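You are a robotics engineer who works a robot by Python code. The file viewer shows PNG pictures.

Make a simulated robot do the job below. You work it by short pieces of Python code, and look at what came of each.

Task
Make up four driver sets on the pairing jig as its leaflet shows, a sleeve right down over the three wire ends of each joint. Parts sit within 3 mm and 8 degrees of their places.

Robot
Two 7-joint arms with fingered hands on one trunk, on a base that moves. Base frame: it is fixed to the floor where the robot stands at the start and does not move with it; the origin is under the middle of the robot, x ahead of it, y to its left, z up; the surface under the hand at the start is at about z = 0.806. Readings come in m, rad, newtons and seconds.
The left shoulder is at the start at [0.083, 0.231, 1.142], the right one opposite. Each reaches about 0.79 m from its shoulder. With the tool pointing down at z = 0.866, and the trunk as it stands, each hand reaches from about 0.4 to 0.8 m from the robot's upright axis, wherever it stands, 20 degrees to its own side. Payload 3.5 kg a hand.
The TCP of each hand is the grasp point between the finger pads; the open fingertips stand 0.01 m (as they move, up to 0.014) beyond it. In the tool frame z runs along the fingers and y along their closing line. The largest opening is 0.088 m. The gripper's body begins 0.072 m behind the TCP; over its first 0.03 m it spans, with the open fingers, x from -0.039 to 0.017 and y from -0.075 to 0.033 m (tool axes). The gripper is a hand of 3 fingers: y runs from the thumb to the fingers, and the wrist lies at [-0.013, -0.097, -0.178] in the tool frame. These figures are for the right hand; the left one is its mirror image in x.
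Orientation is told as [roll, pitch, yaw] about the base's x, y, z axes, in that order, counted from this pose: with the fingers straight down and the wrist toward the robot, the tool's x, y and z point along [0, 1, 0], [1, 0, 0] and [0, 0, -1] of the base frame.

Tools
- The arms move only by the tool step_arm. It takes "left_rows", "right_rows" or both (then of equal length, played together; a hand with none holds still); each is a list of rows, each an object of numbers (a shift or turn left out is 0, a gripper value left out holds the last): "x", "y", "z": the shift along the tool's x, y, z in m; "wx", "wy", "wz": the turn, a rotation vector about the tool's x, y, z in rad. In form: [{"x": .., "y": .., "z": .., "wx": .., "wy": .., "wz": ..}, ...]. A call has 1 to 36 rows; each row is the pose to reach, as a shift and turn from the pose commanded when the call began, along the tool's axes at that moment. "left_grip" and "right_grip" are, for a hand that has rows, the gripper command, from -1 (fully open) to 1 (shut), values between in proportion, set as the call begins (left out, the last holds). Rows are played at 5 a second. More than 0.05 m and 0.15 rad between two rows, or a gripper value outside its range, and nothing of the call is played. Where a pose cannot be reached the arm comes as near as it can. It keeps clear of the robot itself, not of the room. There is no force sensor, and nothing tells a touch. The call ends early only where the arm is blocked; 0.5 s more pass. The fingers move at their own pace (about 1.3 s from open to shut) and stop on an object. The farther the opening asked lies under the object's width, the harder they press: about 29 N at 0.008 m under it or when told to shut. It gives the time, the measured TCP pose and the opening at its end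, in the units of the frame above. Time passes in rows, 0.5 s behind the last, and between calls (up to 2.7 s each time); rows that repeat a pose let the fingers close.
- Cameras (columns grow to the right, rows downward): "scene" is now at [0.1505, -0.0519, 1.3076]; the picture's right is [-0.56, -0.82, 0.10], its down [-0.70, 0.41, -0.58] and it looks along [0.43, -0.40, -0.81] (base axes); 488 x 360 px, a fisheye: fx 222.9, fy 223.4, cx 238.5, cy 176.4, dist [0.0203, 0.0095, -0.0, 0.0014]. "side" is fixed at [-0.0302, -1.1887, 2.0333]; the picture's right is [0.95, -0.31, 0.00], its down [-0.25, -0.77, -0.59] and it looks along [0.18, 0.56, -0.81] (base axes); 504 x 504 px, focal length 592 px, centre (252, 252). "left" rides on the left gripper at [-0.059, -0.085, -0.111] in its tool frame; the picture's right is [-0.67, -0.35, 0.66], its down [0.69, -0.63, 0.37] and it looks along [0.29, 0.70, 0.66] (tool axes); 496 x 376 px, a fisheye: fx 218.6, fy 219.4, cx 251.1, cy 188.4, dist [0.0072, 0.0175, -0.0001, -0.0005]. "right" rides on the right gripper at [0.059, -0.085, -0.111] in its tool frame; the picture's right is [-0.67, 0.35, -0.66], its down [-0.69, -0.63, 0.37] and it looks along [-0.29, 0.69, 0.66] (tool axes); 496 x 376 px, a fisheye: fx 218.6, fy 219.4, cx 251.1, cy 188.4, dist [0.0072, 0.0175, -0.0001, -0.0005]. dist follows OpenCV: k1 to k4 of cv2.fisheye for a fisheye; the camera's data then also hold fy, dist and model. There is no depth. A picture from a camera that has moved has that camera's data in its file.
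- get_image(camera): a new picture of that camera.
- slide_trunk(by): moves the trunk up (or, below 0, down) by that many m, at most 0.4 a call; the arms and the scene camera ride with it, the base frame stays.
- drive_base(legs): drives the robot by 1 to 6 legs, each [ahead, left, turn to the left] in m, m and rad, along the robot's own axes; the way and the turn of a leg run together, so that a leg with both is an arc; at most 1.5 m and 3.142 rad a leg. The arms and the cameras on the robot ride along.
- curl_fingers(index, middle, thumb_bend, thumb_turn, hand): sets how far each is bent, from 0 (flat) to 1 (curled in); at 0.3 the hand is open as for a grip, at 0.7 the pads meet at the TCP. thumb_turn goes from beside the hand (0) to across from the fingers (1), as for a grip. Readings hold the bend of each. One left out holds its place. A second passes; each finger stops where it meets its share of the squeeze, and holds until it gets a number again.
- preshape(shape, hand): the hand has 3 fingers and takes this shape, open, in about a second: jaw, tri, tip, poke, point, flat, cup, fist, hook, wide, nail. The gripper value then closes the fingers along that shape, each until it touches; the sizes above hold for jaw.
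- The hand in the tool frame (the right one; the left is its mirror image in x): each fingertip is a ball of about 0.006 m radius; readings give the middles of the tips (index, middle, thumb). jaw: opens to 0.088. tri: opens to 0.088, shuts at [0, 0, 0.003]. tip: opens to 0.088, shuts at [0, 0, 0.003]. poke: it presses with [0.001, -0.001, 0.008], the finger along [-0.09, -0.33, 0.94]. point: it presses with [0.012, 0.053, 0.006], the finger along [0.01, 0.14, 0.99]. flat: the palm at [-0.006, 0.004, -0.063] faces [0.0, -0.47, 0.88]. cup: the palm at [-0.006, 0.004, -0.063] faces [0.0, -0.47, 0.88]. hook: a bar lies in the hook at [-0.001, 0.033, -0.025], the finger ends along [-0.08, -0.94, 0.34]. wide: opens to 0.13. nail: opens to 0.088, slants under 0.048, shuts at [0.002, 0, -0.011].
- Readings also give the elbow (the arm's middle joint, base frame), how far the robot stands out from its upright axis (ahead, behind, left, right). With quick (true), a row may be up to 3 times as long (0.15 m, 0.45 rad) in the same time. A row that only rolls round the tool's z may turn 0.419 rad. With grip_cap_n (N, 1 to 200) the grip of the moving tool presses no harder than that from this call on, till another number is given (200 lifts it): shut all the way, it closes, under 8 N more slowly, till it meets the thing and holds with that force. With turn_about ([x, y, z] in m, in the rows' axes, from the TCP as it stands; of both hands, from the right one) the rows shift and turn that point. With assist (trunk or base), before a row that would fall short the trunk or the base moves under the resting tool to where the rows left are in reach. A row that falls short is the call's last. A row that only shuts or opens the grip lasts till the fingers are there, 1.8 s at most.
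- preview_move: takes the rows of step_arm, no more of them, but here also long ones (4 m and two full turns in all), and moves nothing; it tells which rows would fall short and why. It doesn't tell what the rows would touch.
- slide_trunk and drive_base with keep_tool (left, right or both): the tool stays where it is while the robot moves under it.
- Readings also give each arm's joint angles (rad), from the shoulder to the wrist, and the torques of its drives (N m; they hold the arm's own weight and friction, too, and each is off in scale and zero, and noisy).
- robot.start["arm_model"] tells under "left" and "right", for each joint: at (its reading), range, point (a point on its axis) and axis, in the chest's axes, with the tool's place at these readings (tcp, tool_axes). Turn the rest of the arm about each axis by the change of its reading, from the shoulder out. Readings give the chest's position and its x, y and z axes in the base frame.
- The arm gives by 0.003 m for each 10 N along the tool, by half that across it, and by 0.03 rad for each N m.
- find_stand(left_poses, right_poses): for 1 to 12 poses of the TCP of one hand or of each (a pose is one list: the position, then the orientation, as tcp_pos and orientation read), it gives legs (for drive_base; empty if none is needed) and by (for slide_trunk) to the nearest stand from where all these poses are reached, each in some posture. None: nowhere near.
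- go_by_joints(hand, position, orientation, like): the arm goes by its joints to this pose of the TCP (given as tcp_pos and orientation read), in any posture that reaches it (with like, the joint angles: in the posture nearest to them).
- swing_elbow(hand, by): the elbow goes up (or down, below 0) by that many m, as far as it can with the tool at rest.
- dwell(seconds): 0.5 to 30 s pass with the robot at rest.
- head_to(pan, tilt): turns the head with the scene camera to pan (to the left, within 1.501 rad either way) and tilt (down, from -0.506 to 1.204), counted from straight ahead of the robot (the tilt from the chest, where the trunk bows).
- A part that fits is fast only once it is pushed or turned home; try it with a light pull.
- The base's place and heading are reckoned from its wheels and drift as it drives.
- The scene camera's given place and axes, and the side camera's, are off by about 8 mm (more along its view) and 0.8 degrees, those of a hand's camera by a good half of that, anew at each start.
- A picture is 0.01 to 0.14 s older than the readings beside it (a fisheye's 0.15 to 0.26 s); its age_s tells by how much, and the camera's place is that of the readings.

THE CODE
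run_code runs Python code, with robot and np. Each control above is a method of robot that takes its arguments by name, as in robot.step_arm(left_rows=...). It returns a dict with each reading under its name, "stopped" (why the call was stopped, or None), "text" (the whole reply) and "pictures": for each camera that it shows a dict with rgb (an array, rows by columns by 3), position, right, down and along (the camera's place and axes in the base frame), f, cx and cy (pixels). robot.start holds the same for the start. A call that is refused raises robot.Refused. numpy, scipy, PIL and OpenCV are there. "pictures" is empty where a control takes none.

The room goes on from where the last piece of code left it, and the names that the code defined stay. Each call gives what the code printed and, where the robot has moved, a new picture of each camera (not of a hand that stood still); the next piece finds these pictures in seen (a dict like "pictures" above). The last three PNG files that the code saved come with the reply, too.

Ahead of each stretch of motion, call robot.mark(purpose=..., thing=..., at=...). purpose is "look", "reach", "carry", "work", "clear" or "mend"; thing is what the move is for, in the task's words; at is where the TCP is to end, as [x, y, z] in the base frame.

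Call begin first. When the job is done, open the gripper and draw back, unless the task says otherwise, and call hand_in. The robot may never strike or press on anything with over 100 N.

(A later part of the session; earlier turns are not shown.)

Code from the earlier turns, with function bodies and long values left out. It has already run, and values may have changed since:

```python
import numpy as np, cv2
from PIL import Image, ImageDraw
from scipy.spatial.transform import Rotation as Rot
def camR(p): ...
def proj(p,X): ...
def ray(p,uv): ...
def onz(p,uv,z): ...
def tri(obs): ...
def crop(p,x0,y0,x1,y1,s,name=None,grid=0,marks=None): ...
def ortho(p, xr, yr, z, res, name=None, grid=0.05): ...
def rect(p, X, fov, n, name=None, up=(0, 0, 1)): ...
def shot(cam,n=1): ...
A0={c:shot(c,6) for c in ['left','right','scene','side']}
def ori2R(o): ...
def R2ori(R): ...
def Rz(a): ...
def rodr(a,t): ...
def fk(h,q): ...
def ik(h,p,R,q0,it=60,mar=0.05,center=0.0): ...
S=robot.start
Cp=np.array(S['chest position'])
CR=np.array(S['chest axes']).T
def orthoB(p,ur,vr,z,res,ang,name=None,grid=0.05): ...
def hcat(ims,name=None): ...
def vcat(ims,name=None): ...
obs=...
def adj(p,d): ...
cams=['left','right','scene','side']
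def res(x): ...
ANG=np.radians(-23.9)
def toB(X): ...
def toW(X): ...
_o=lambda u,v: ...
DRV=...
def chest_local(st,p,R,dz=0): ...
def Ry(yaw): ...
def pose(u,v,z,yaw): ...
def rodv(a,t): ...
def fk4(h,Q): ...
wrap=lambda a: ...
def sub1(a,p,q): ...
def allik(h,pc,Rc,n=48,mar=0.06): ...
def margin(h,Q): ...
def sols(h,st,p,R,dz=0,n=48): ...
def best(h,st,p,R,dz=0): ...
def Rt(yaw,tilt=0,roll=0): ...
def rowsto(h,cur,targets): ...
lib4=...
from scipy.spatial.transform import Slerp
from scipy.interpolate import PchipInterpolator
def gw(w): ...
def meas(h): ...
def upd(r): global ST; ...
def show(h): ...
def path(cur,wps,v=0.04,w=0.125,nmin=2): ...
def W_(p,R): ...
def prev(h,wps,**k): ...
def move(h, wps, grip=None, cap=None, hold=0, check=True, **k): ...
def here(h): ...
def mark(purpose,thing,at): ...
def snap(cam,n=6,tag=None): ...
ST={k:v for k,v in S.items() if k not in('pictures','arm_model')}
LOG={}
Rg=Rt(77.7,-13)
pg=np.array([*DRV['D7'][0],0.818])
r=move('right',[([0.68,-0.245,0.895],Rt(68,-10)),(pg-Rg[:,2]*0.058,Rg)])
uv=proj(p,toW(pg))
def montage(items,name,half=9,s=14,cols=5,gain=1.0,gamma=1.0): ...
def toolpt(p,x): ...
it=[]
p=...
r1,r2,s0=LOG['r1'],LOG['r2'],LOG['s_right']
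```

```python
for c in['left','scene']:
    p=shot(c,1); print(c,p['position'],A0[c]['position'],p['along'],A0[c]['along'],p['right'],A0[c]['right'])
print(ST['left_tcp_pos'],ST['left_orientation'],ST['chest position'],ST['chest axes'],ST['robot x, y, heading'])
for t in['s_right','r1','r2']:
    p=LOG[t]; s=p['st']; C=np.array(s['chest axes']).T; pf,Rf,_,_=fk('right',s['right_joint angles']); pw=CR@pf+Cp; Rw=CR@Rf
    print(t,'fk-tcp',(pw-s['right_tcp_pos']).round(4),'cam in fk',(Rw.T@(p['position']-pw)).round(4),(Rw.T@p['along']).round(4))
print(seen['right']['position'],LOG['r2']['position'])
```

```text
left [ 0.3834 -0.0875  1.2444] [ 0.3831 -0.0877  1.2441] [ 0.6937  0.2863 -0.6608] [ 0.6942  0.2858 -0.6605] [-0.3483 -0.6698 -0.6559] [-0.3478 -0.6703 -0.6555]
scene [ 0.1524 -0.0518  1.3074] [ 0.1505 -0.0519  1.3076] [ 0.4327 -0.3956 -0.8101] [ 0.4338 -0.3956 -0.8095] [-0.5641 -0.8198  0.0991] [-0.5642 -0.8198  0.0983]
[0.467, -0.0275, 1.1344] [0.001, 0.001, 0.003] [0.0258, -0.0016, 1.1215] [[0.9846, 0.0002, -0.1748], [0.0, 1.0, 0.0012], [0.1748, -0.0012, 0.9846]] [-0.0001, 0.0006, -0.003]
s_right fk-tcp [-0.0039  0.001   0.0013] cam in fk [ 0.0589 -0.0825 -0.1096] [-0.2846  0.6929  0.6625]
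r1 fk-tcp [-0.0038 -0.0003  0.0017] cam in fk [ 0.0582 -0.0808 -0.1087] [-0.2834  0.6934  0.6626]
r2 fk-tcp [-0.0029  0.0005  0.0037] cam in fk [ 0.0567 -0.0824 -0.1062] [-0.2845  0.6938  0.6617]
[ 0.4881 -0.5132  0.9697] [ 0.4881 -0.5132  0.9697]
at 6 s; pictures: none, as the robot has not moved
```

```python
lib5=r'''
from scipy.ndimage import map_coordinates, gaussian_filter1d
from scipy.optimize import least_squares
def _nom(s):
    r=np.array([-0.669,0.3486*s,-0.6562*s]); a=np.array([-0.2853*s,0.6949,0.660]); a/=np.linalg.norm(a); r-=a*(r@a); r/=np.linalg.norm(r)
    return np.array([0.0592*s,-0.0849,-0.1105]),np.stack([r,np.cross(a,r),a],1)
NOM={'right':_nom(1),'left':_nom(-1)}
def camtool(p):
    t,R=NOM[p['cam']]; Rt_=camR(p)@R.T; return p['position']-Rt_@t,Rt_
def fix(p,d=None,bench=True):
    # camera with its mount error taken out, in bench axes
    d=MNT[p['cam']] if d is None else d
    R=camR(p); pos=p['position']+R@d[:3]; R=R@Rot.from_rotvec(d[3:6]).as_matrix()
    if bench: B=Rz(-ANG); pos=B@pos; R=B@R
    q=dict(p); q.update(position=pos,right=R[:,0],down=R[:,1],along=R[:,2]); return q
def toolcam(h,p,d=None):
    # the hand camera in tool axes
    d=MNT[h] if d is None else d; t,R=NOM[h]; pos=t+R@d[:3]; R=R@Rot.from_rotvec(d[3:6]).as_matrix()
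    q=dict(p); q.update(position=pos,right=R[:,0],down=R[:,1],along=R[:,2]); return q
def toolB(p):
    t,R=camtool(p); return toB(t),Rz(-ANG)@R
def chan(p,kind):
    im=p['rgb'].astype(np.float32)
    if kind=='L': return im.mean(2)
    if kind=='B': return im[...,2]
    if kind=='RB': return im[...,0]-im[...,2]
    if kind=='R': return im[...,0]
    if kind=='GR': return im[...,1]-im[...,0]
    if kind=='RG': return im[...,0]-im[...,1]
    if kind=='GB': return im[...,1]-im[...,2]
def inview(p,uv,m=5):
    H,W=p['rgb'].shape[:2]; ok=(uv[:,0]>m)&(uv[:,0]<W-m)&(uv[:,1]>m)&(uv[:,1]<H-m)
    if p.get('model')=='fisheye': ok&=np.hypot(uv[:,0]-p['cx'],uv[:,1]-p['cy'])<246-m
    if p['cam'] in('left','right'):
        x=uv[:,0] if p['cam']=='right' else 502-uv[:,0]
        ok&=np.array([cv2.pointPolygonTest(HANDPOLY,(float(a),float(b)),False)<0 for a,b in zip(x,uv[:,1])]) if p.get('mask',True) else True
    return ok
HANDPOLY=np.array([(238,190),(262,152),(330,126),(400,148),(496,150),(496,376),(405,376),(400,305),(360,250),(300,292),(245,300),(225,312),(194,305),(196,270),(215,240)],np.float32)
def edges(p,A,B,IN,kind,n,srch=2.5,minamp=4,ridge=False):
    # samples on segment A-B; IN is a point on the side where the channel is high
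    t=(np.arange(n)+.5)/n*0.84+0.08; X=A+np.outer(t,B-A); uv=proj(p,X); tg=proj(p,X+(B-A)*1e-3)-uv
    nr=np.stack([-tg[:,1],tg[:,0]],1); nr/=np.linalg.norm(nr,axis=1)[:,None]
    if IN is not None:
        d=IN-A; e=(B-A)/np.linalg.norm(B-A); d=d-e*(d@e); sg=np.sign(((proj(p,X+d*1e-2)-uv)*nr).sum(1)); nr*=sg[:,None]
    s=np.arange(-srch-1,srch+1.01,0.1); G=uv[:,None]+s[None,:,None]*nr[:,None]; im=chan(p,kind); tu=tg/np.linalg.norm(tg,axis=1)[:,None]
    pr=np.mean([map_coordinates(im,[G[...,1]+k*tu[:,1:2],G[...,0]+k*tu[:,0:1]],order=1,mode='nearest') for k in(-1,-.5,0,.5,1)],0)
    g=gaussian_filter1d(pr,7,axis=1,order=1,mode='nearest')*10 if not ridge else -ridge*gaussian_filter1d(pr,9,axis=1,order=2,mode='nearest',truncate=6)*100
    g=g[:,10:-10]; k=g.argmax(1); amp=g.max(1); ok=inview(p,uv)&(amp>minamp)&(k>0)&(k<g.shape[1]-1)
    return t[ok],(uv+s[10:-10][k][:,None]*nr)[ok],nr[ok]
class Prm:
    def __init__(s): s.v={}; s.pr={}
    def add(s,k,v,sig=None,mu=None):
        s.v[k]=np.atleast_1d(np.array(v,float))
        if sig is not None: s.pr[k]=(np.array(s.v[k] if mu is None else mu,float)*np.ones_like(s.v[k]),np.array(sig)*np.ones_like(s.v[k]))
    def solve(s,fn,free=None,loss='soft_l1'):
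        ks=list(free or s.v); ix=np.cumsum([0]+[len(s.v[k]) for k in ks])
        def un(x):
            v=dict(s.v); v.update({k:x[a:b] for k,a,b in zip(ks,ix[:-1],ix[1:])}); return v
        def f(x):
            v=un(x); return np.concatenate([fn(v)]+[(v[k]-s.pr[k][0])/s.pr[k][1] for k in ks if k in s.pr])
        r=least_squares(f,np.concatenate([s.v[k] for k in ks]),loss=loss,f_scale=1.5,x_scale='jac',max_nfev=40); s.v=un(r.x)
        try: sd=np.sqrt(np.diag(np.linalg.inv(r.jac.T@r.jac)))
        except Exception: sd=np.zeros_like(r.x)
        s.sd={k:sd[a:b] for k,a,b in zip(ks,ix[:-1],ix[1:])}; return r
def place(pose,X): return np.asarray(X)@Rz(pose[3]).T+pose[:3]
def rectsegs(a,b,ha,hb,z,kind,n,tag):
    c=np.array([a,b,z]); C=[c+[s*ha,t*hb,0] for s,t in[(1,1),(1,-1),(-1,-1),(-1,1)]]
    return [(C[i],C[(i+1)%4],c,kind,n,tag) for i in range(4)]
'''
open('lib5.py','w').write(lib5); exec(lib5)
MNT={c:np.zeros(6) for c in cams}
def jigsegs(v):
    P_=v['P'][0]; S_=[]
    for b in(P_,0,-P_): S_+=rectsegs(0,b,*v['lab'],0,'B',6,'lab')
    a1,a0,hb=v['brd']; S_+=rectsegs((a1+a0)/2,0,(a1-a0)/2,hb,0,'RB',16,'brd')
    return S_
PR=Prm()
for c in cams: k=0.55 if c in('left','right') else 1; PR.add('m'+c,np.zeros(6),np.array([.005]*3+[.008]*3)*k)
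PR.add('jig',[0.451,-0.249,0.817,0]); PR.add('P',0.101,0.01); PR.add('lab',[0.0112,0.0335],0.01); PR.add('brd',[0.130,-0.199,0.21],0.02); PR.add('pin',0.107,0.01)
PTS=dict(BL=[('r1',(194.8,70.7)),('r2',(155.2,17.5)),('s_right',(185,94.2)),('s_side',(338,204)),('s_left',(437.3,160.3)),('s_scene',(210.8,155.2))],
 BR=[('r1',(298,346)),('s_right',(251.7,222.6)),('s_side',(336,343.5))],FR=[('s_right',(143.5,293)),('s_side',(194,331.5))],FL=[('s_right',(70.3,105.5)),('s_side',(217,195)),('s_scene',(229,270))],
 pin1=[('r2',(107,17.5)),('r1',(191.2,96.8))],
 base=[('r1',(293.7,131.2)),('r2',(247.6,203.3)),('s_right',(244.4,116.5)),('s_side',(427,238.3))],
 LT=[('r1',(397.7,53.2)),('s_right',(293.8,67.9)),('s_side',(436,167.5)),('s_scene',(239.3,45))],
 LF=[('r1',(227.2,120.6)),('r2',(122.8,76.2)),('s_side',(352.5,232.5)),('s_scene',(238.5,145)),('s_left',(462.5,130))])
for n in ['LL','LB']+['D%d'%i for i in range(1,9)]: PTS[n]=[('s_'+c,uv) for c,uv in obs[n]]
PTS['D7'].append(('r2',(203.8,241.2))); PTS['D8'].append(('r2',(68.3,231.5)))
def ptX(v,n):
    a1,a0,hb=v['brd']; d=dict(BL=(a1,hb,0),BR=(a1,-hb,0),FL=(a0,hb,0),FR=(a0,-hb,0),pin1=(v['pin'][0],1.5*v['P'][0],0))
    return place(v['jig'],d[n]) if n in d else v['p'+n]
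for n in PTS:
    if n not in('BL','BR','FL','FR','pin1'): PR.add('p'+n,tri([(fix(LOG[t]),uv) for t,uv in PTS[n]])[0])
TIPS=[('s_right',0,(262.7,176)),('s_right',1,(273.6,188.2)),('r1',0,(254.2,191.3)),('r1',1,(267.4,202.9)),('s_left',0,(244.2,179.3)),('s_left',1,(234,190.7))]
VIEWS=['s_right','r1','r2','s_left','s_scene','s_side']
for t in VIEWS:
    PR.add('bl'+t,0,0.3)
    if LOG[t]['cam'] in('left','right'): PR.add('n'+t,np.zeros(6),[.0004]*3+[.001]*3)
def vcam(v,t): return fix(LOG[t],v['m'+LOG[t]['cam']]+v.get('n'+t,0))
ED={}
def resid(v,det=False):
    C={t:vcam(v,t) for t in VIEWS}; r=[]; rep={}
    for n,o in PTS.items():
        X=ptX(v,n)
        for t,uv in o: e=proj(C[t],X)-uv; r.append(e/0.5); rep[n,t]=e.round(1).tolist()
    for t,i,uv in TIPS:
        p=LOG[t]; h=p['cam']; e=proj(toolcam(h,p,v['m'+h]),p['st'][h+'_fingertips'][i])-uv; r.append(e/0.6); rep['tip',t,i]=e.round(1).tolist()
    SG=jigsegs(v)
    for t,L in ED.items():
        X=np.vstack([place(v['jig'],SG[i][0]+np.outer(tt,SG[i][1]-SG[i][0])) for i,tt,uv,nr in L]); uv=np.vstack([l[2] for l in L]); nr=np.vstack([l[3] for l in L])
        e=((proj(C[t],X)-uv)*nr).sum(1)-v['bl'+t]*np.concatenate([np.full(len(l[1]),SG[l[0]][5]=='lab') for l in L]); r.append(e/0.4); rep['edge',t]=(len(e),round(float(np.median(abs(e))*1.48),2))
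    return rep if det else np.concatenate(r)
PR.solve(resid)
for it in range(2):
    SG=jigsegs(PR.v); ED={}
    for t in['s_right','r1','s_scene','s_side']:
        c=vcam(PR.v,t); L=[(i,*edges(c,*[place(PR.v['jig'],x) for x in s[:3]],s[3],s[4],srch=2.5 if it==0 else 1.5)) for i,s in enumerate(SG)]
        ED[t]=[l for l in L if len(l[1])]
    PR.solve(resid)
for k in PR.v: print(k,PR.v[k].round(4),PR.sd[k].round(4))
print(resid(PR.v,True))
```

```text
mleft [-0.0023  0.0001 -0.0049 -0.0072 -0.0047  0.0007] [0.0009 0.0009 0.0019 0.004  0.0036 0.0023]
mright [-0.0007  0.0038  0.0043  0.0018 -0.0006  0.0063] [0.0004 0.0004 0.0017 0.0018 0.0015 0.002 ]
mscene [ 0.0012  0.0036  0.0041  0.0055  0.0133 -0.0091] [0.0016 0.002  0.0014 0.0031 0.0026 0.0022]
mside [-0.0028 -0.0068  0.0052 -0.0066  0.0059  0.0129] [0.0036 0.0032 0.0023 0.0021 0.0022 0.0025]
jig [ 0.4532 -0.251   0.8136 -0.004 ] [0.0012 0.0005 0.0012 0.0024]
P [0.1006] [0.0002]
lab [0.0111 0.0331] [0.0002 0.0002]
brd [ 0.1296 -0.2015  0.2107] [0.0003 0.0003 0.0003]
pin [0.1077] [0.0006]
pbase [ 0.8148 -0.1326  0.8051] [0.0019 0.0016 0.0018]
pLT [ 0.7726 -0.134   1.0678] [0.0016 0.0013 0.0013]
pLF [ 0.6214 -0.1308  0.8061] [0.0012 0.0009 0.0013]
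pLL [0.7744 0.2885 1.0641] [0.002  0.0019 0.0019]
pLB [0.6209 0.2883 0.8075] [0.0019 0.0023 0.0029]
pD1 [0.5299 0.3093 0.8204] [0.0017 0.0024 0.003 ]
pD2 [0.5409 0.2001 0.819 ] [0.0016 0.0016 0.0027]
pD3 [0.5636 0.0691 0.8182] [0.0015 0.0012 0.0022]
pD4 [0.4832 0.0915 0.819 ] [0.0013 0.0012 0.0023]
pD5 [0.3582 0.0703 0.8183] [0.0012 0.0011 0.0025]
pD6 [0.3115 0.291  0.8199] [0.0014 0.0024 0.0035]
pD7 [ 0.7657 -0.2094  0.8164] [0.0018 0.0013 0.0021]
pD8 [ 0.6668 -0.2593  0.8165] [0.0013 0.0009 0.0021]
bls_right [0.3905] [0.1002]
ns_right [ 0.0002 -0.0001 -0.0001  0.0005 -0.0003  0.0004] [0.0004 0.0004 0.0004 0.0009 0.0009 0.0009]
blr1 [0.1518] [0.231]
nr1 [-0.0001 -0.      0.0004 -0.0003  0.0006 -0.0002] [0.0003 0.0003 0.0004 0.0009 0.0009 0.0008]
blr2 [-0.] [0.3]
nr2 [-0.0002  0.     -0.0002  0.0001 -0.0003  0.    ] [0.0004 0.0004 0.0004 0.001  0.001  0.001 ]
bls_left [-0.] [0.3]
ns_left [-0.0002  0.     -0.0001 -0.0003 -0.0003  0.    ] [0.0004 0.0004 0.0004 0.001  0.001  0.001 ]
bls_scene [0.3441] [0.0869]
bls_side [0.2035] [0.0977]
{('BL', 'r1'): [-0.3, 0.3], ('BL', 'r2'): [-0.0, -0.2], ('BL', 's_right'): [-0.6, 0.4], ('BL', 's_side'): [0.0, -0.9], ('BL', 's_left'): [-1.0, -1.0], ('BL', 's_scene'): [-0.8, -1.0], ('BR', 'r1'): [0.0, 0.7], ('BR', 's_right'): [-0.3, 0.2], ('BR', 's_side'): [0.1, 0.5], ('FR', 's_right'): [-0.3, 0.9], ('FR', 's_side'): [-1.7, 0.4], ('FL', 's_right'): [-1.0, -0.6], ('FL', 's_side'): [-1.0, -0.5], ('FL', 's_scene'): [-1.1, 0.4], ('pin1', 'r2'): [-0.1, -0.2], ('pin1', 'r1'): [0.2, -0.0], ('base', 'r1'): [0.0, -0.0], ('base', 'r2'): [-0.1, 0.1], ('base', 's_right'): [0.0, -0.7], ('base', 's_side'): [-0.1, 0.0], ('LT', 'r1'): [-0.1, 0.4], ('LT', 's_right'): [-0.5, 0.2], ('LT', 's_side'): [-0.2, -0.7], ('LT', 's_scene'): [0.1, -0.6], ('LF', 'r1'):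 [0.1, -0.0], ('LF', 'r2'): [-0.1, 0.1], ('LF', 's_side'): [-0.5, -0.2], ('LF', 's_scene'): [-0.8, -0.3], ('LF', 's_left'): [0.1, -0.1], ('LL', 's_side'): [0.0, -0.4], ('LL', 's_scene'): [-0.1, 0.4], ('LL', 's_left'): [0.2, -0.3], ('LB', 's_side'): [-0.1, 0.2], ('LB', 's_scene'): [0.1, -0.3], ('LB', 's_left'): [-0.1, 0.2], ('D1', 's_side'): [0.1, 0.0], ('D1', 's_scene'): [0.0, -0.1], ('D1', 's_left'): [-0.0, 0.2], ('D2', 's_side'): [-0.1, 0.2], ('D2', 's_scene'): [0.0, -0.2], ('D2', 's_left'): [-0.1, 0.1], ('D3', 's_side'): [0.1, -0.1], ('D3', 's_scene'): [-0.1, 0.0], ('D3', 's_left'): [0.1, 0.0], ('D4', 's_side'): [0.2, -0.1], ('D4', 's_scene'): [0.1, 0.1], ('D4', 's_left'): [0.0, 0.1], ('D5', 's_side'): [0.1, 0.2], ('D5', 's_scene'): [0.0, -0.3], ('D5', 's_left'): [-0.0, 0.3], ('D6', 's_side'): [0.3, 0.4], ('D6', 's_scene'): [-0.1, -0.2], ('D6', 's_left'): [-0.1, 0.4], ('D7', 's_side'): [-0.0, -0.2], ('D7', 's_scene'): [-0.1, 0.0], ('D7', 'r2'): [-0.0, 0.1], ('D8', 's_side'): [0.1, 0.1], ('D8', 's_scene'): [0.0, -0.0], ('D8', 'r2'): [-0.0, -0.0], ('tip', 's_right', 0): [0.2, 0.1], ('tip', 's_right', 1): [0.3, -0.3], ('tip', 'r1', 0): [-0.1, 0.4], ('tip', 'r1', 1): [-0.3, -0.1], ('tip', 's_left', 0): [-0.0, -0.3], ('tip', 's_left', 1): [0.2, 0.2], ('edge', 's_right'): (126, 0.29), ('edge', 'r1'): (93, 0.13), ('edge', 's_scene'): (130, 0.18), ('edge', 's_side'): (135, 0.27)}
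at 6 s; pictures: none, as the robot has not moved
```

```python
for c in cams: MNT[c]=PR.v['m'+c].copy()
def gam(p,g=0.6):
    q=dict(p); q['rgb']=(255*(p['rgb']/255.)**g).astype(np.uint8); return q
c2=fix(LOG['r2'])
a=ortho(gam(c2),(0.625,0.70),(-0.31,-0.19),0.821,0.0001,grid=0.01); b=ortho(gam(c2,0.5),(0.72,0.80),(-0.25,-0.16),0.821,0.0001,grid=0.01)
Image.fromarray(a).save('a.png'); Image.fromarray(b).save('b.png')
crop(gam(c2,0.5),160,160,240,280,9,'c.png',grid=10)
print(c2['position'],toolB(LOG['r2'])[0])
```

```text
[ 0.65845507 -0.2720033   0.96590158] [ 0.75273373 -0.20651022  0.87488064]
at 6 s; pictures: a.png, b.png, c.png
```

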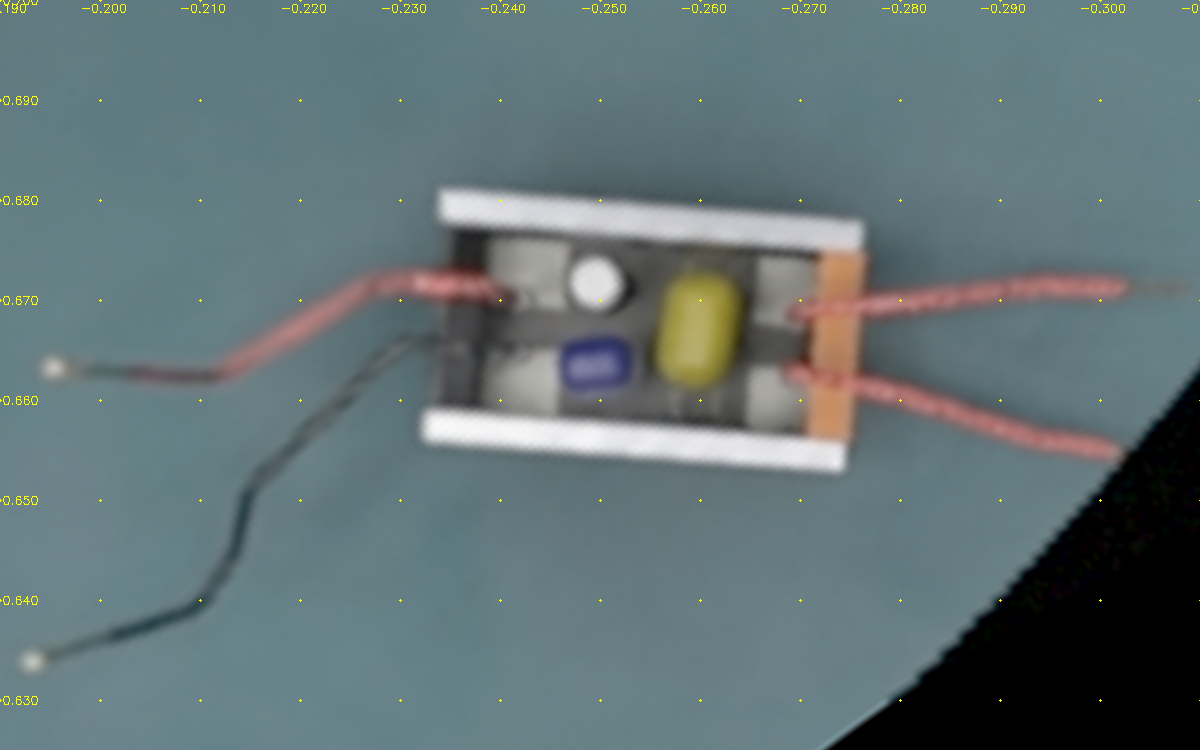

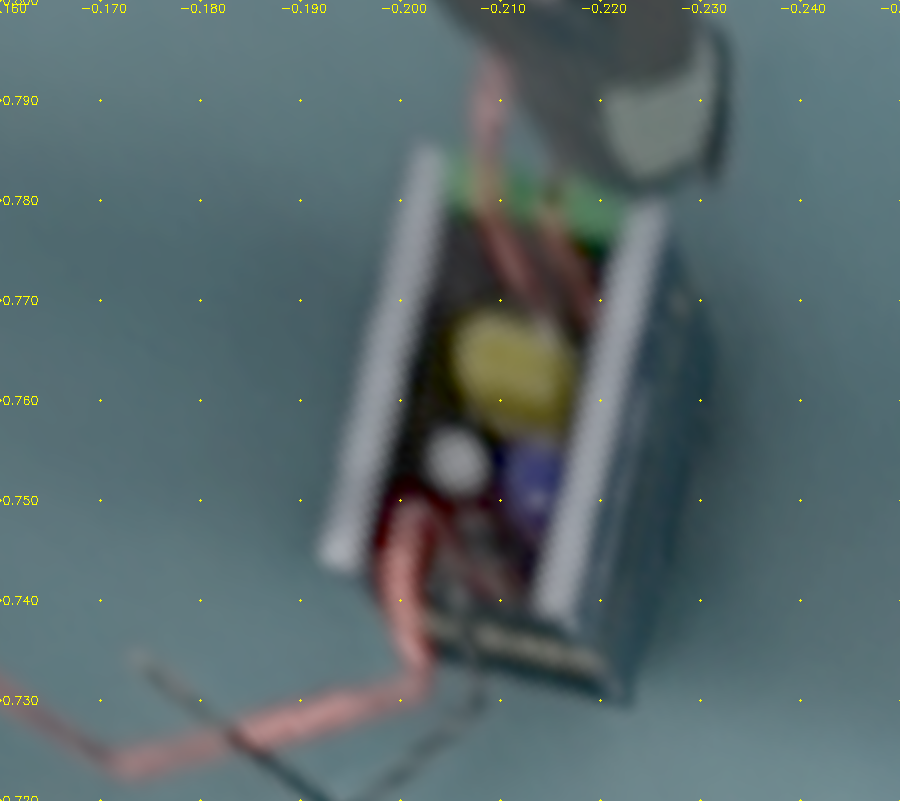

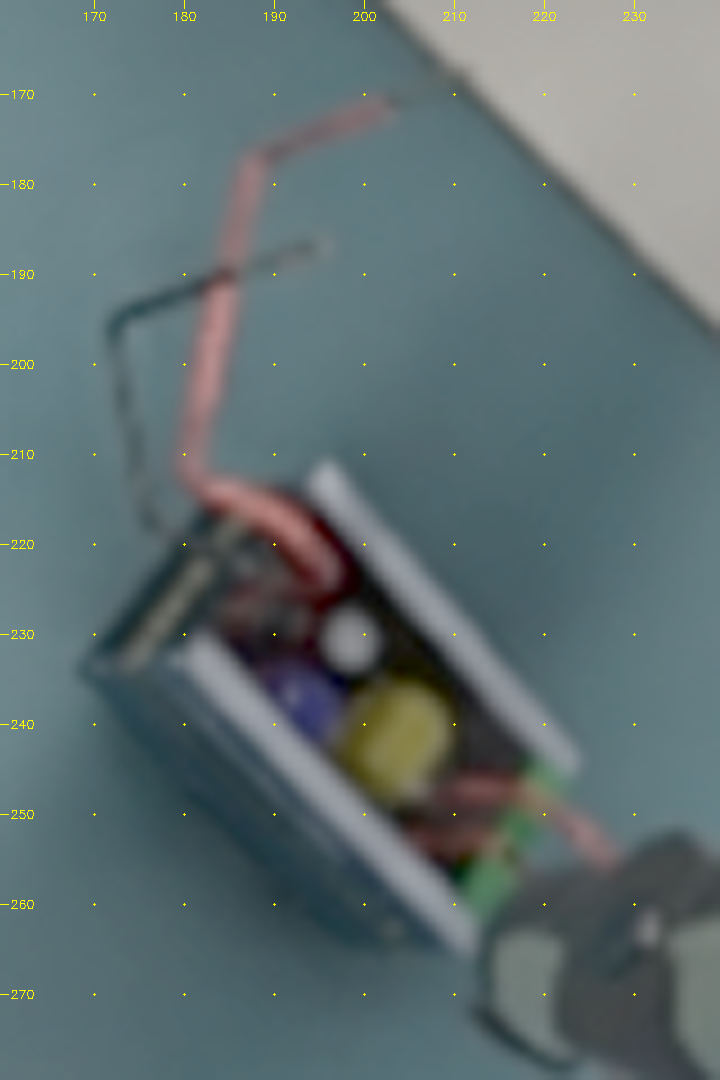

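```python
lib6=r'''
POSE={}
def meas(h):
    k=(h,ST['t'])
    if k not in POSE:
        p=shot(h,1); p['cam']=h; POSE[k]=camtool(p)
    return POSE[k]
def grip(h,g,cap=None,n=1):
    kw={h+'_rows':[{}]*n,h+'_grip':g}
    if cap is not None: kw['grip_cap_n']=cap
    r=upd(robot.step_arm(**kw)); show(h); print(ST[h+'_fingertips']); return r
'''
open('lib6.py','w').write(lib6); exec(lib6)
Rg=Rt(77.2,-13); pg=np.array([0.7615,-0.2093,0.8185])
mark('reach','far green driver',pg)
r=move('right',[(pg-Rg[:,2]*0.02,Rg),(pg,Rg)],grip=gw(0.042),v=0.02)
p=snap('right',8,'r3'); crop(gam(p,0.5),170,140,300,290,7,'a.png',grid=10)
c3=fix(p); ortho(gam(c3,0.5),(0.72,0.80),(-0.25,-0.16),0.821,0.0001,'b.png',grid=0.01); print(ST['right_fingertips'])
```

```text
right bench [ 0.7602 -0.2087  0.8184] rpy [-13.   -0.2  77.2] open 0.0415 q [1.38, 0.48, 1.86, 0.79, 1.93, 1.85, 0.45] elb [ 0.46 -0.16  1.04]
[[0.0052, 0.0273, 0.0029], [-0.0088, 0.0273, 0.0028], [0.0, -0.0276, 0.0031]]
at 8 s; pictures: scene, right, side, a.png, b.png
```

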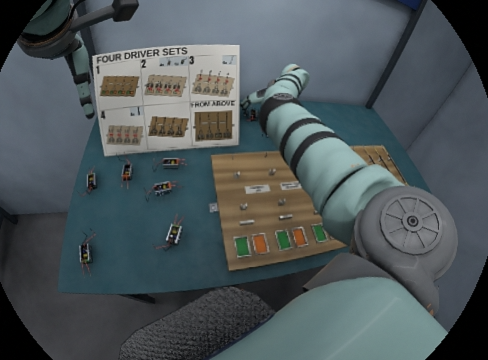

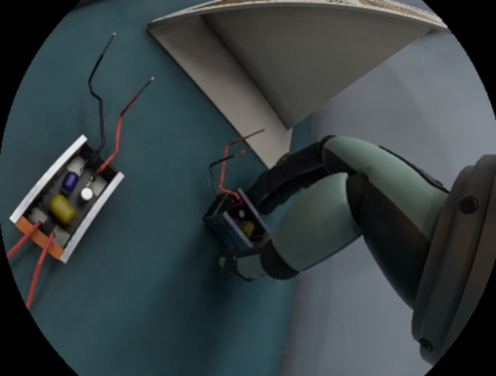

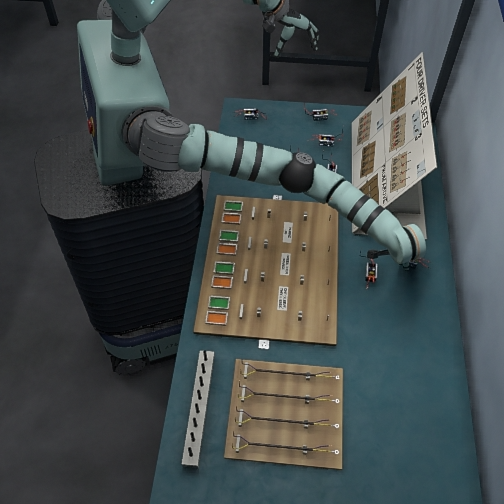

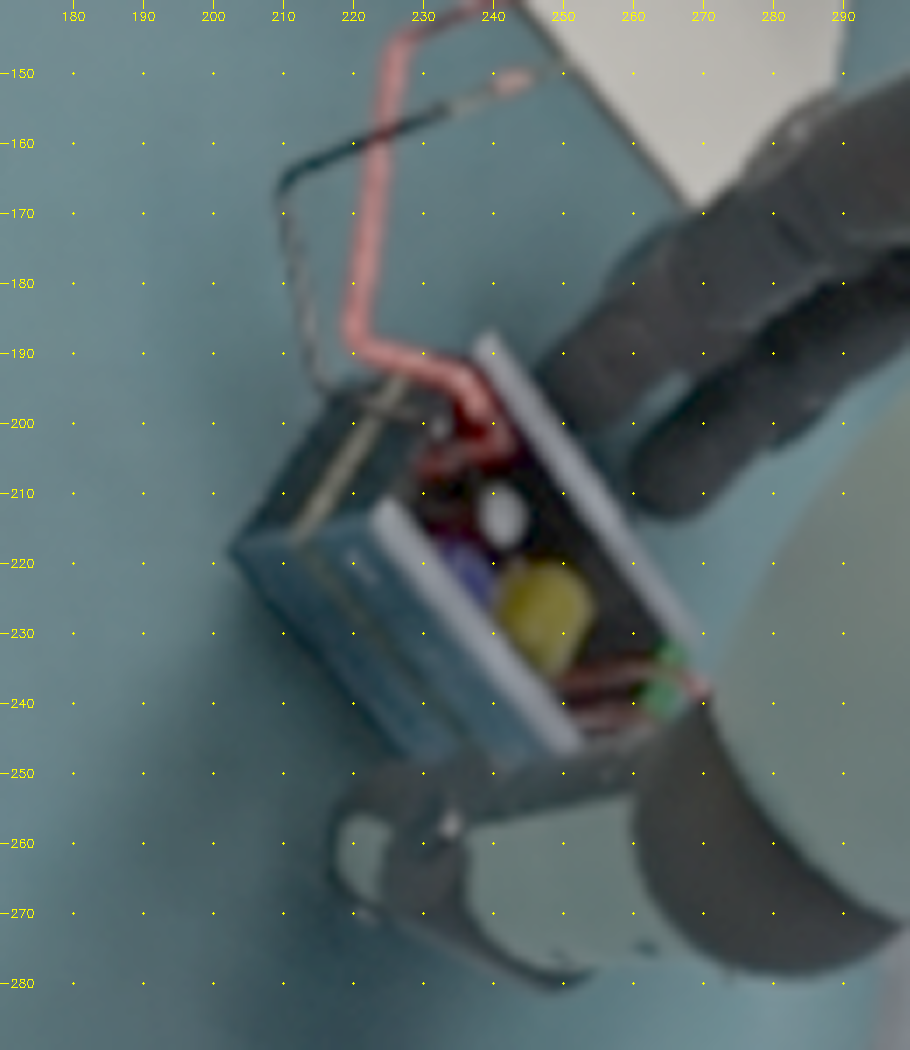

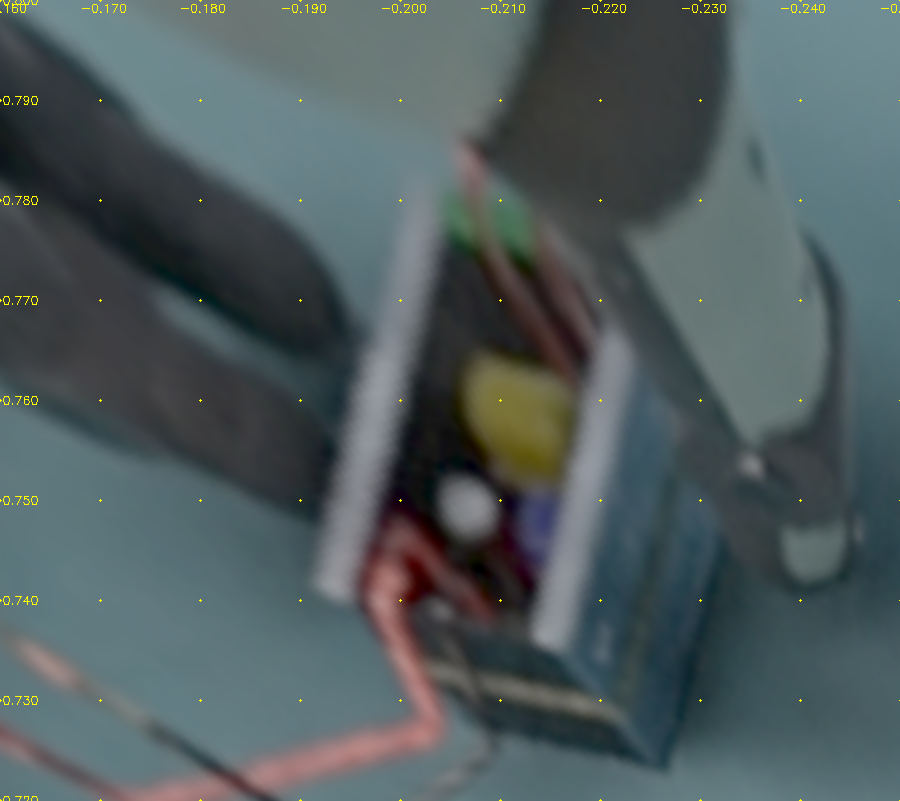

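```python
for t in['r1','r2','r3']:
    p=LOG[t]; s=p['st']; pf,Rf,_,_=fk('right',s['right_joint angles'])
    print(t,'cam',toolB(p)[0].round(4),np.degrees(R2ori(toolB(p)[1])).round(2),'tcp',toB(s['right_tcp_pos']).round(4),np.degrees(R2ori(Rz(-ANG)@ori2R(s['right_orientation']))).round(2),'fk',toB(CR@pf+Cp).round(4),np.degrees(R2ori(Rz(-ANG)@CR@Rf)).round(2))
ortho(gam(c3),(0.625,0.70),(-0.31,-0.19),0.821,0.0001,'a.png',grid=0.01)
```

```text
r1 cam [ 0.4991 -0.2892  0.8969] [ 0.32 -0.09 35.  ] tcp [ 0.499  -0.289   0.8974] [ 0.17 -0.11 35.02] fk [ 0.4956 -0.2909  0.8991] [ 0.11 -0.21 35.04]
r2 cam [ 0.7527 -0.2065  0.8749] [-12.98   0.3   77.72] tcp [ 0.7519 -0.2074  0.8751] [-12.83   0.23  77.82] fk [ 0.749  -0.208   0.8788] [-13.14   0.25  77.81]
r3 cam [ 0.7602 -0.2087  0.8184] [-13.04  -0.22  77.17] tcp [ 0.7604 -0.2109  0.8178] [-13.01  -0.29  77.19] fk [ 0.7566 -0.2113  0.8214] [-13.19  -0.3   77.18]
at 8 s; pictures: a.png
```

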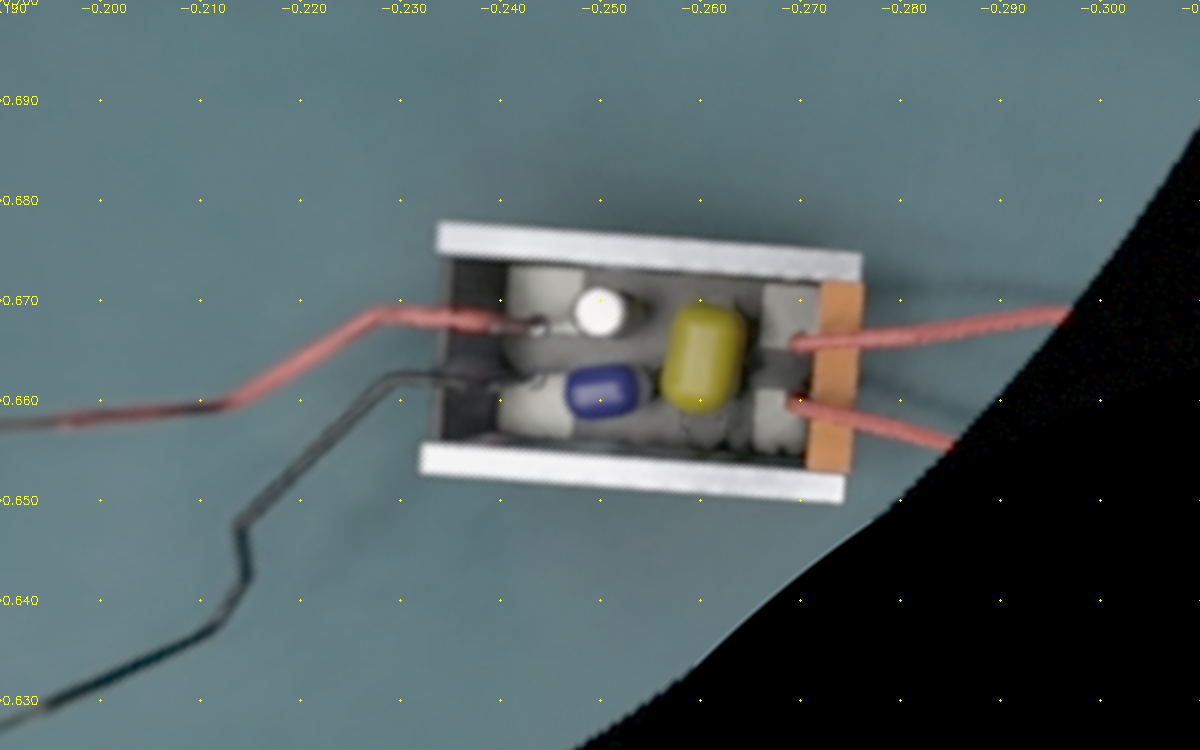

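```python
sd=snap('side',4,'side3'); sc=snap('scene',4,'scene3'); lf=snap('left',4,'left3')
def shift(a,b,box):
    x0,y0,x1,y1=box; A=cv2.cvtColor(a[y0:y1,x0:x1],cv2.COLOR_RGB2GRAY).astype(np.float32); B=cv2.cvtColor(b[y0:y1,x0:x1],cv2.COLOR_RGB2GRAY).astype(np.float32)
    try: cc,Wm=cv2.findTransformECC(A,B,np.eye(2,3,dtype=np.float32),cv2.MOTION_TRANSLATION,(3,100,1e-6),None,1); return Wm[:,2].round(2),round(cc,3)
    except Exception as e: return None
print('base',shift(A0['side']['rgb'],sd['rgb'],(95,330,175,380)),'skirt',shift(A0['side']['rgb'],sd['rgb'],(30,130,75,225)),'chest',shift(A0['side']['rgb'],sd['rgb'],(72,15,110,140)))
for c,n,box in[('scene',sc,(95,50,200,150)),('scene',sc,(75,205,190,280)),('left',lf,(270,60,420,190)),('left',lf,(370,210,440,330))]:
    uv=np.array([(box[0]+box[2])/2,(box[1]+box[3])/2]); X=onz(A0[c],uv,0.85)
    print(c,shift(A0[c]['rgb'],n['rgb'],box),'expected',(proj(n,X)-uv).round(2))
print(ST['robot x, y, heading'],ST['chest position'],ST['trunk travel left (down, up)'])
```

```text
base (array([ 0.03, -0.05], dtype=float32), 0.97) skirt (array([ 0.41, -0.16], dtype=float32), 0.917) chest (array([ 0.72, -0.04], dtype=float32), 0.995)
scene (array([ 0.09, -0.09], dtype=float32), 0.992) expected [ 0.03 -0.1 ]
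scene (array([0.14, 0.5 ], dtype=float32), 0.91) expected [0.13 0.41]
left (array([ 0.16, -0.2 ], dtype=float32), 0.995) expected [ 0.12 -0.22]
left (array([ 0.28, -0.17], dtype=float32), 0.965) expected [ 0.28 -0.18]
[-0.0001, 0.0006, -0.003] [0.0258, -0.0017, 1.1215] [-0.2, 0.255]
at 8 s; pictures: none, as the robot has not moved
```

```python
r2,r3=LOG['r2'],LOG['r3']
def o2uv(c,u,v,z=0.821): return proj(c,np.array([u,v,z]))
f8=lambda x,y:(0.70-y*1e-4,-0.19-x*1e-4); f7=lambda x,y:(0.80-y*1e-4,-0.16-x*1e-4)
M=[(o2uv(c2,*f8(*a)),o2uv(c3,*f8(*b))) for a,b in[((441,187),(439,220)),((865,220),(863,253)),((846,472),(843,503)),((422,441),(420,473)),((596,283),(599,312)),((793,313),(795,344)),((792,372),(793,403)),((222,376),(226,405)),((378,277),(377,312)),((205,604),(212,630))]]
M+=[(o2uv(c2,*f7(*a)),o2uv(c3,*f7(*b))) for a,b in[((318,565),(312,596)),((572,627),(566,655)),((458,460),(468,508)),((628,708),(668,770))]]
montage([(r3,(114,35),'k'),(r3,(153,79),'r'),(r3,(146,27),'LF'),(r3,(271,170),'base'),(r3,(288,127),'leg'),(r2,(259,149),'leg2'),(r3,(203,15),'x'),(r2,(189,70),'x2'),(r3,(226,146),'bend'),(r2,(187.5,177),'bend2')],'a.png',gamma=0.6)
M+=[((89.1,120),(114,35)),((117.2,149.6),(153,79)),((122.8,76.2),(146,27)),((187.6,177.3),(226.3,145.6)),((172.2,195.3),(210,165.8))]
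Q=Prm(); Q.add('d',np.zeros(6),[.01]*3+[.03]*3)
def f(v):
    c=adj(c3,v['d']); return np.concatenate([np.ravel(tri([(c2,a),(c,b)])[1]) if False else np.ravel([proj(cc,tri([(c2,a),(c,b)])[0])-uv for cc,uv in((c2,a),(c,b))])/0.25 for a,b in M]+[[(tri([(c2,M[i][0]),(c,M[i][1])])[0][2]-0.821)/0.0007 for i in(0,1,2,3,10,11)]])
s=Q.solve(f); print(Q.v,Q.sd,np.sqrt(np.mean(s.fun**2)))
```

```text
{'d': array([ 0.00272911,  0.00114765,  0.00035121, -0.01475389, -0.00555302,
        0.00150826])} {'d': array([0.00043368, 0.00054805, 0.00030143, 0.00606972, 0.0044972 ,
       0.00114866])} 0.6937532656739004
at 8 s; pictures: a.png
```

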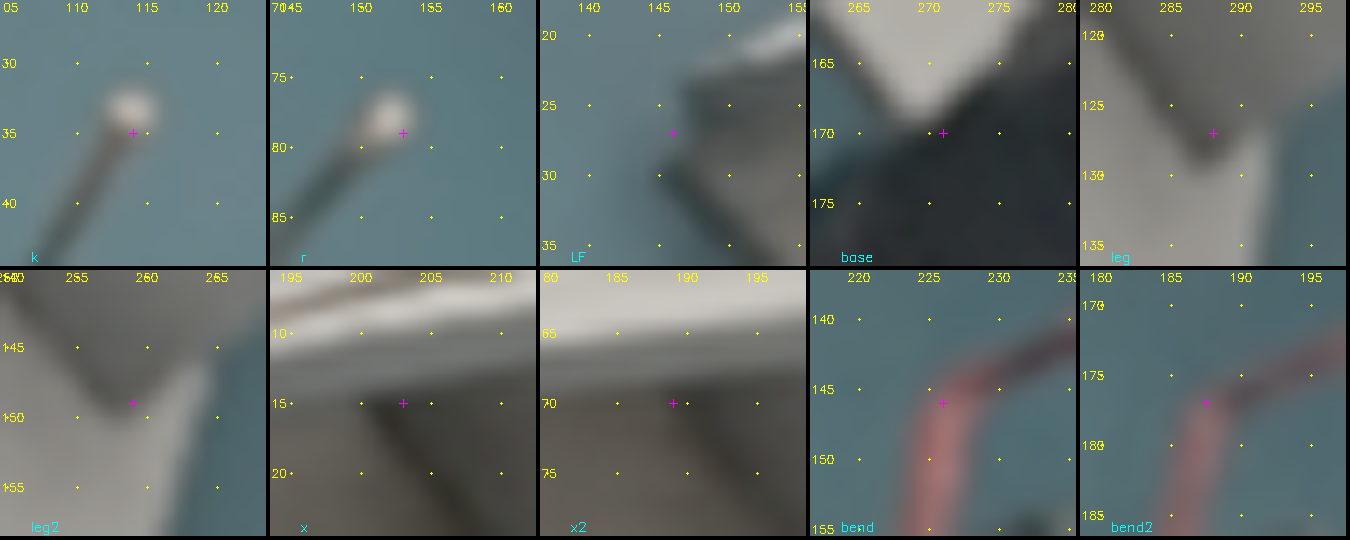

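```python
M=M[:14]+[((89.1,120),(113.8,33.4)),((117.2,149.6),(152,77.9)),((122.8,76.2),(146.8,23.3)),((187.6,177.3),(226.3,145.0)),((172.2,195.3),(210,165.8)),((257.8,150.8),(287.3,130))]
Q.v['d'][:]=0; s=Q.solve(f); print(Q.v,Q.sd,np.sqrt(np.mean(s.fun**2)))
c3c=adj(c3,Q.v['d'])
for a,b in M: print(tri([(c2,a),(c3c,b)])[0].round(4),end=' ')
print(np.round(np.array(r3['st']['right_joint angles'])-r2['st']['right_joint angles'],3),r3['st']['right_joint torques'],r2['st']['right_joint torques'])
```

```text
{'d': array([ 0.00347919,  0.00025387,  0.00018657, -0.00506805,  0.0023342 ,
        0.0003301 ])} {'d': array([0.00039016, 0.00067135, 0.00033152, 0.00727993, 0.004227  ,
       0.00093028])} 0.5236706894771741
[ 0.6813 -0.2341  0.821 ] [ 0.678  -0.2765  0.8212] [ 0.6528 -0.2746  0.8201] [ 0.6559 -0.2322  0.8209] [ 0.6722 -0.2489  0.8163] [ 0.6689 -0.2694  0.8167] [ 0.6628 -0.2693  0.8185] [ 0.6625 -0.2111  0.8184] [ 0.6722 -0.2278  0.8208] [ 0.6392 -0.2091  0.8176] [ 0.7435 -0.1917  0.8209] [ 0.7368 -0.2176  0.822 ] [ 0.7574 -0.2032  0.8156] [ 0.7395 -0.2159  0.8003] [ 0.6384 -0.2078  0.848 ] [ 0.6624 -0.2095  0.8479] [ 0.622  -0.1313  0.8073] [ 0.7252 -0.1684  0.816 ] [ 0.7209 -0.1914  0.815 ] [ 0.8076 -0.0435  0.8018] [-0.096  0.048  0.073 -0.176  0.143 -0.21   0.105] [15.64, 7.22, -3.28, 1.47, 0.26, 0.32, -0.03] [15.92, 5.97, -3.59, 1.54, 0.34, 0.19, -0.03]
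at 8 s; pictures: none, as the robot has not moved
```

```python
r=grip('right',gw(0.012),cap=10)
p=snap('right',8,'r4')
pg,Rg=here('right')
mark('carry','far green driver',pg+[-0.03,-0.02,0.08])
r=move('right',[(pg+[-0.003,0,0.03],Rg),(pg+[-0.03,-0.02,0.085],Rg)],v=0.025); print(ST['right_fingertips'])
p5=snap('right',8,'r5')
hcat([crop(gam(x,0.5),190,130,290,270,7,grid=10) for x in(p,p5)],'a.png')
```

```text
right bench [ 0.7602 -0.2089  0.8185] rpy [-13.   -0.2  77.2] open 0.0215 q [1.38, 0.48, 1.86, 0.79, 1.93, 1.85, 0.45] elb [ 0.46 -0.16  1.05]
[[0.0052, 0.0153, 0.0027], [-0.0092, 0.0164, 0.003], [-0.0005, -0.0166, 0.0022]]
right bench [ 0.7294 -0.2294  0.9052] rpy [-13.1  -0.3  77.2] open 0.021 q [1.51, 0.42, 1.76, 1.14, 1.65, 2.28, 0.15] elb [ 0.46 -0.13  1.08]
[[0.0052, 0.0153, 0.0027], [-0.0092, 0.0164, 0.003], [-0.0005, -0.0166, 0.0022]]
at 10 s; pictures: scene, right, side, a.png
```

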